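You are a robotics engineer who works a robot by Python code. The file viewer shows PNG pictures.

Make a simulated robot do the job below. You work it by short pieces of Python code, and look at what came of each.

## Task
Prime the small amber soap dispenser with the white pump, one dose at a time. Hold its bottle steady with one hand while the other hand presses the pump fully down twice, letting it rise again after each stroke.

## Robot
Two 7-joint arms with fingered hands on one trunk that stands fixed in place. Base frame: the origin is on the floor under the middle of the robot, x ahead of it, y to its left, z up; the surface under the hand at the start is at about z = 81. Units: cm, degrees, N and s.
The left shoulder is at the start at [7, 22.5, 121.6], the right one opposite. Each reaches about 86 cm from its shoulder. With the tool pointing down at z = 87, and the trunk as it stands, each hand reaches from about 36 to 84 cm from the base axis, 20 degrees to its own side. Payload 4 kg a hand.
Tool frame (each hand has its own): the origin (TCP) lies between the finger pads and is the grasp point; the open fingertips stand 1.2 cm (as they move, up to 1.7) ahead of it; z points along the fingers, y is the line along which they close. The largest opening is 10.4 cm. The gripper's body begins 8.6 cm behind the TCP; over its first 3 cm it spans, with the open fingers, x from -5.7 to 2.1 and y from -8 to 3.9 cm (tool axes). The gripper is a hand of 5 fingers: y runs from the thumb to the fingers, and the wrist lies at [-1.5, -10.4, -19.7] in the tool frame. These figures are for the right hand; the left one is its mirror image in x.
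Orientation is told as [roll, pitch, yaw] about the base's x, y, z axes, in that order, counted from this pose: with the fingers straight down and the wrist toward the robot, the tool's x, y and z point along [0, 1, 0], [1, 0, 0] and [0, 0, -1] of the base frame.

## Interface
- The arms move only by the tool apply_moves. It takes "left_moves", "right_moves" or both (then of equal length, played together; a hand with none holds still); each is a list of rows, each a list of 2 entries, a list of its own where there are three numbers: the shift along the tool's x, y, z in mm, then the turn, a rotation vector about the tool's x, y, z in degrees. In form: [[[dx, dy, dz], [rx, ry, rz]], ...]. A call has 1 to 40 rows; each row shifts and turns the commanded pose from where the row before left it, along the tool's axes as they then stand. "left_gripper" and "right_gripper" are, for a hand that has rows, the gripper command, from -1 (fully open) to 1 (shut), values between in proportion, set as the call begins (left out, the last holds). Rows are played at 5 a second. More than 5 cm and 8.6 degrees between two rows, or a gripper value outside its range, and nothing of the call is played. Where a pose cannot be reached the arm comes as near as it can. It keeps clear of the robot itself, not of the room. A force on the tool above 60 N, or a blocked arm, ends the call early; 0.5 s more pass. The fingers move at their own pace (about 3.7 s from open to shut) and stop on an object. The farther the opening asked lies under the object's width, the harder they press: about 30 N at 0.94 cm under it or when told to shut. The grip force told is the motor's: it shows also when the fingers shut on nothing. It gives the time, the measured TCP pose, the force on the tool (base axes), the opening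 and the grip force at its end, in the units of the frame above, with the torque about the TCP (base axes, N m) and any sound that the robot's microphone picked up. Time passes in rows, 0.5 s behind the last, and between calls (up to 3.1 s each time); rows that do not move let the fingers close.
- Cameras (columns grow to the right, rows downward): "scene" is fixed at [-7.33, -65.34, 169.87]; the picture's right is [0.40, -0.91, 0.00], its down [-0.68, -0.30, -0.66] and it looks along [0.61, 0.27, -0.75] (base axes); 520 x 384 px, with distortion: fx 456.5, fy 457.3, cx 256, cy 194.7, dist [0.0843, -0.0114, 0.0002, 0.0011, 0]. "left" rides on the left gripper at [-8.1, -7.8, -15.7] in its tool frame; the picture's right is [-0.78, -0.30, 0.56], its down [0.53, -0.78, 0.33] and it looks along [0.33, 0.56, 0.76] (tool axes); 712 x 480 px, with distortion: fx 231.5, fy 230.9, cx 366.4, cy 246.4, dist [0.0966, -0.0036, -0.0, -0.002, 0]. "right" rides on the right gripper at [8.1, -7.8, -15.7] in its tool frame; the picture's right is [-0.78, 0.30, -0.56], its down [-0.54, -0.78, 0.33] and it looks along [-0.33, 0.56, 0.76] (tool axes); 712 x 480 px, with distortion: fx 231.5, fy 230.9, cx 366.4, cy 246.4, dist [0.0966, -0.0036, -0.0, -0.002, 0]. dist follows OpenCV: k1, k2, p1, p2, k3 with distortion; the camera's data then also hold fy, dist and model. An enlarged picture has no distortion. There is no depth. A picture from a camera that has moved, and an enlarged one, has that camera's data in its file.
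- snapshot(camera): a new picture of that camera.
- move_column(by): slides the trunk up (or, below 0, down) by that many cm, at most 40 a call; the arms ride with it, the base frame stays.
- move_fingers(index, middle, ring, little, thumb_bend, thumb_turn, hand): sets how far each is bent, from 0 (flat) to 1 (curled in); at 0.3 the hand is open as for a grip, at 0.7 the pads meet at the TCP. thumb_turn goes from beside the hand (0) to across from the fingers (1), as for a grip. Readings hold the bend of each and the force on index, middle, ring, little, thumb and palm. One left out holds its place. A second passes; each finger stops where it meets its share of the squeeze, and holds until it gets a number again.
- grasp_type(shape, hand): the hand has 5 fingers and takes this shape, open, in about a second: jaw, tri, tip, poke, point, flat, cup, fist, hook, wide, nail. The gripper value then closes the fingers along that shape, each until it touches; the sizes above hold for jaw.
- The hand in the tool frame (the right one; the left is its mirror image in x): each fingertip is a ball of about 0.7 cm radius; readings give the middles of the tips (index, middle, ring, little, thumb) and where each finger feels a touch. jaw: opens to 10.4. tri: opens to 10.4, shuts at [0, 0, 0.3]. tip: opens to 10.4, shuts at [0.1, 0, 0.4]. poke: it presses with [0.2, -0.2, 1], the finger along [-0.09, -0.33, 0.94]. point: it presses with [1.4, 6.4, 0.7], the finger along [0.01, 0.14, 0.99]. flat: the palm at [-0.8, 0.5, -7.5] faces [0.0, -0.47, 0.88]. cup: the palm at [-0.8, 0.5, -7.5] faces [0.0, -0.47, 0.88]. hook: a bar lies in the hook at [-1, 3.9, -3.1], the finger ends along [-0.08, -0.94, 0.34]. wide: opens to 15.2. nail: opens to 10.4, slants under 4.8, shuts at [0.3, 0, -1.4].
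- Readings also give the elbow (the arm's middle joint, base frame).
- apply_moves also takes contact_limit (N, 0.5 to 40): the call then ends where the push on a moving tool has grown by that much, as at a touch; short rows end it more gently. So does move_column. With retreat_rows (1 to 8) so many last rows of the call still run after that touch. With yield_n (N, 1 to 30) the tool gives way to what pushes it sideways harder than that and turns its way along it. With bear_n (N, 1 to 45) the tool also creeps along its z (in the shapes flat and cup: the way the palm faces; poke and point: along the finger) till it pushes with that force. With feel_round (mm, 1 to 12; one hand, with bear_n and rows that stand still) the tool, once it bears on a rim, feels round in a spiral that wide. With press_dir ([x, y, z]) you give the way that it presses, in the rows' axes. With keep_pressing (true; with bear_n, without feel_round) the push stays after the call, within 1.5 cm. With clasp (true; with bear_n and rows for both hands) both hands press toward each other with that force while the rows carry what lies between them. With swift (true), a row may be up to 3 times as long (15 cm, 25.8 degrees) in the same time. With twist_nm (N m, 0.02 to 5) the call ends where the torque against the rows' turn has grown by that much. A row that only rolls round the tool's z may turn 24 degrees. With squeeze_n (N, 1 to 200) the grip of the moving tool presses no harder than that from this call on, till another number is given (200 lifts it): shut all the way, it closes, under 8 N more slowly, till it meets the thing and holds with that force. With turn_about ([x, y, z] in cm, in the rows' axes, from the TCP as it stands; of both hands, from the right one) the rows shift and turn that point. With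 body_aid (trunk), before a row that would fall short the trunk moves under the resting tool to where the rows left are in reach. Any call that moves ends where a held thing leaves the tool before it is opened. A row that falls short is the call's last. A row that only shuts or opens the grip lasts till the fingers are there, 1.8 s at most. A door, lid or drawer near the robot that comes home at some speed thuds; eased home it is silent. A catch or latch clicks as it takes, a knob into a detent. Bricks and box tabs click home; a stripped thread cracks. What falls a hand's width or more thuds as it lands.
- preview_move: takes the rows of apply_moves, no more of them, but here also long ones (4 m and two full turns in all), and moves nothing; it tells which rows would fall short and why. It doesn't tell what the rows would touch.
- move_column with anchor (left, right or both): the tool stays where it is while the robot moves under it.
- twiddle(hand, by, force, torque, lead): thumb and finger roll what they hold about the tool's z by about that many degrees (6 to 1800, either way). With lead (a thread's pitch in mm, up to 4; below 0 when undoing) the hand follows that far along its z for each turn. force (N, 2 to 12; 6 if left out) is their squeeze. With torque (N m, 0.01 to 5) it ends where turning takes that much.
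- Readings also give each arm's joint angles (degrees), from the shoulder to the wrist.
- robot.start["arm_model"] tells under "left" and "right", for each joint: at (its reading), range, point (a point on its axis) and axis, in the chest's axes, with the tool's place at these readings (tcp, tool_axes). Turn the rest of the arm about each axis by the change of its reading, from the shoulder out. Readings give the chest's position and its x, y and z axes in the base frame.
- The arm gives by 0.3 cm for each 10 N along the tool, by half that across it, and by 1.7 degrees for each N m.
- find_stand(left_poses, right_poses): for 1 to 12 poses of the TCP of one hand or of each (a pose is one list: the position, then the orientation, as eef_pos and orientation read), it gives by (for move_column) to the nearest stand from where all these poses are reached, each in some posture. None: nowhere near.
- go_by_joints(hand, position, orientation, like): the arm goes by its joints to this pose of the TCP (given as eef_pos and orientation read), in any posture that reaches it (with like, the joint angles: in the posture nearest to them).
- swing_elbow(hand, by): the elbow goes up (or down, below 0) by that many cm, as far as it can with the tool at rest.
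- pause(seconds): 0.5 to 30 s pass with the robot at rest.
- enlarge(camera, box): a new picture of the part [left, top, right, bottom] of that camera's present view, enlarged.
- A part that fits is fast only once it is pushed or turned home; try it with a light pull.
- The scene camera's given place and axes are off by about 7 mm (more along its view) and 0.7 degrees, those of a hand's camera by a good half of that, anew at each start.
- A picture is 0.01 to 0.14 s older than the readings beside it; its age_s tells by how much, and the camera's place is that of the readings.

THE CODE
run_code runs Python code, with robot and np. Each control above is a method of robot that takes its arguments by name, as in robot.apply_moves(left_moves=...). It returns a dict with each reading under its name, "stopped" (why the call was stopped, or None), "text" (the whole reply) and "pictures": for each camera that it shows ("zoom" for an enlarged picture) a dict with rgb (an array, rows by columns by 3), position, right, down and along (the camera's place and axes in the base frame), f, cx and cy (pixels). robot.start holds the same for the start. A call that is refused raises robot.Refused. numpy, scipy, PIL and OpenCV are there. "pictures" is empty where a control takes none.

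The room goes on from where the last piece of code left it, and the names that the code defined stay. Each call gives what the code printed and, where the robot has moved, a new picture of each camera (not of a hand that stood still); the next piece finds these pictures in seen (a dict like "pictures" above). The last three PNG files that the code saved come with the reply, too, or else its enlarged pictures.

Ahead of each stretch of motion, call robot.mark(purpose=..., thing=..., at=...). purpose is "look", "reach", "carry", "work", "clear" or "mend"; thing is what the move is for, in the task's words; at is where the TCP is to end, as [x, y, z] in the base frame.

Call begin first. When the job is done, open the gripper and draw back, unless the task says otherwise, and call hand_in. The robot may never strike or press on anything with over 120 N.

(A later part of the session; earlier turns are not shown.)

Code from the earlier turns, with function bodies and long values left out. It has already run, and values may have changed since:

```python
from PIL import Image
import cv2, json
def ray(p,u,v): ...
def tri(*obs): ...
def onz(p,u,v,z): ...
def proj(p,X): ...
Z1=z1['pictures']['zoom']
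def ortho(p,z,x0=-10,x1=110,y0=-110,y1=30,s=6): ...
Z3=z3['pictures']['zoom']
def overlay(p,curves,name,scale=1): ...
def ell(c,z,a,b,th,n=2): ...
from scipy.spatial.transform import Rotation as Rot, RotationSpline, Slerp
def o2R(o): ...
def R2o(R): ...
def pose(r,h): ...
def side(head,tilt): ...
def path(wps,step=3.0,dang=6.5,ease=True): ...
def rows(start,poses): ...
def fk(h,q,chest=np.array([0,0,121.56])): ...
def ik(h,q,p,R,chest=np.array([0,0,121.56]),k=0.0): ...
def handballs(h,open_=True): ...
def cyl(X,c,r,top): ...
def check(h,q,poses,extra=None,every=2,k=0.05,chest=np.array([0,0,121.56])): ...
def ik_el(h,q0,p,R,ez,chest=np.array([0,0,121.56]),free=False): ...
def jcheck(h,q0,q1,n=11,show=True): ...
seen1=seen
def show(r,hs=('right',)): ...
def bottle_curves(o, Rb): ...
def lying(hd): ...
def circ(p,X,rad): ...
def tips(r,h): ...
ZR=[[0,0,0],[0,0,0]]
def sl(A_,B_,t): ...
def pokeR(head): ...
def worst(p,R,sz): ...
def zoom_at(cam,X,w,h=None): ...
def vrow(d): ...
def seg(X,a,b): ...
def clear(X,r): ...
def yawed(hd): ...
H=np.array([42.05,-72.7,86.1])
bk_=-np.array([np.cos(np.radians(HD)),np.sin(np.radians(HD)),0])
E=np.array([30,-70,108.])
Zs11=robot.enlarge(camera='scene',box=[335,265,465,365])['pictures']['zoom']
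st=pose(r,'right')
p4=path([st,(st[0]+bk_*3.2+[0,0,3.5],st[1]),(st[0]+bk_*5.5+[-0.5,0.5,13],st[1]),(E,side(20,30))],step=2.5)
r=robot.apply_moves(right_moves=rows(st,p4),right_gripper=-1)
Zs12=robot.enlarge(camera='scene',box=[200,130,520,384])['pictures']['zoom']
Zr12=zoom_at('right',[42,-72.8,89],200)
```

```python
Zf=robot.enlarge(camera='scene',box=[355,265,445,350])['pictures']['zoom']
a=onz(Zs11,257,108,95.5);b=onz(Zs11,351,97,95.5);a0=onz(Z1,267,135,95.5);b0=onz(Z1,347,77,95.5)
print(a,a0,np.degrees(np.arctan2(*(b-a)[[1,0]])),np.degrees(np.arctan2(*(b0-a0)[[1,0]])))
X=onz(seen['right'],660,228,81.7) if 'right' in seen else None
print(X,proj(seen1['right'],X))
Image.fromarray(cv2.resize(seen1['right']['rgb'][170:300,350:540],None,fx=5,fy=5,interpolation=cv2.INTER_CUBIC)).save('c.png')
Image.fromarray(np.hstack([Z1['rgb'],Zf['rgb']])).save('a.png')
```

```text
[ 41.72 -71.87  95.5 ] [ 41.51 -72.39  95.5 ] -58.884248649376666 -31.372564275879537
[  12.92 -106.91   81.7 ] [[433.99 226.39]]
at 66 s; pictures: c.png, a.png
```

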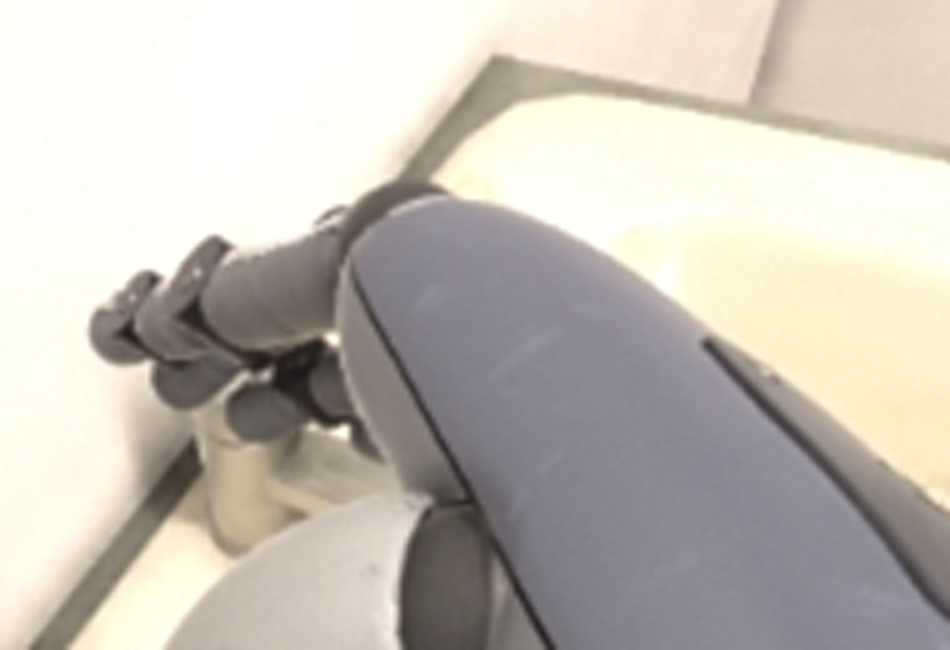

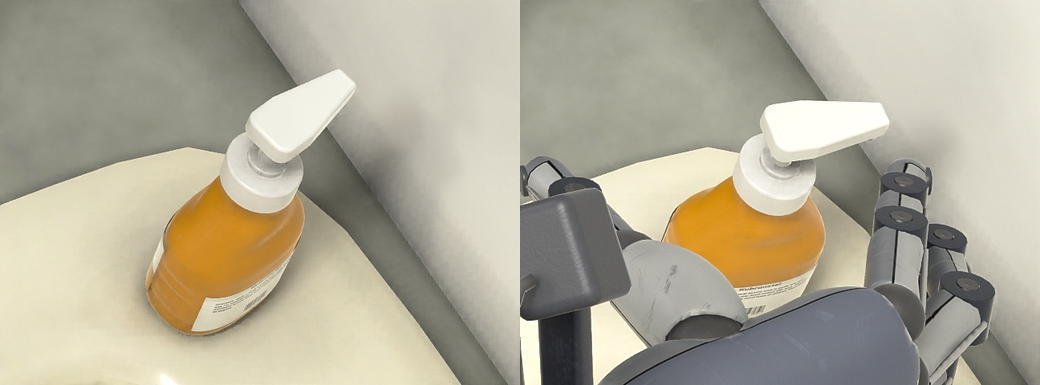

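```python
def hd_(Z,b1,b2,t1,t2):
    d=onz(Z,*t1,95.5)+onz(Z,*t2,95.5)-onz(Z,*b1,95.5)-onz(Z,*b2,95.5);return np.degrees(np.arctan2(d[1],d[0]))
print(hd_(Z1,(250,117),(286,152),(338,69),(356,85)),hd_(Zf,(247,107),(258,147),(360,103),(369,122)))
```

```text
-31.341888461961922 -58.20066787598592
at 66 s; pictures: none, as the robot has not moved
```

Request:
hand_in()

```text
Handed in.
```

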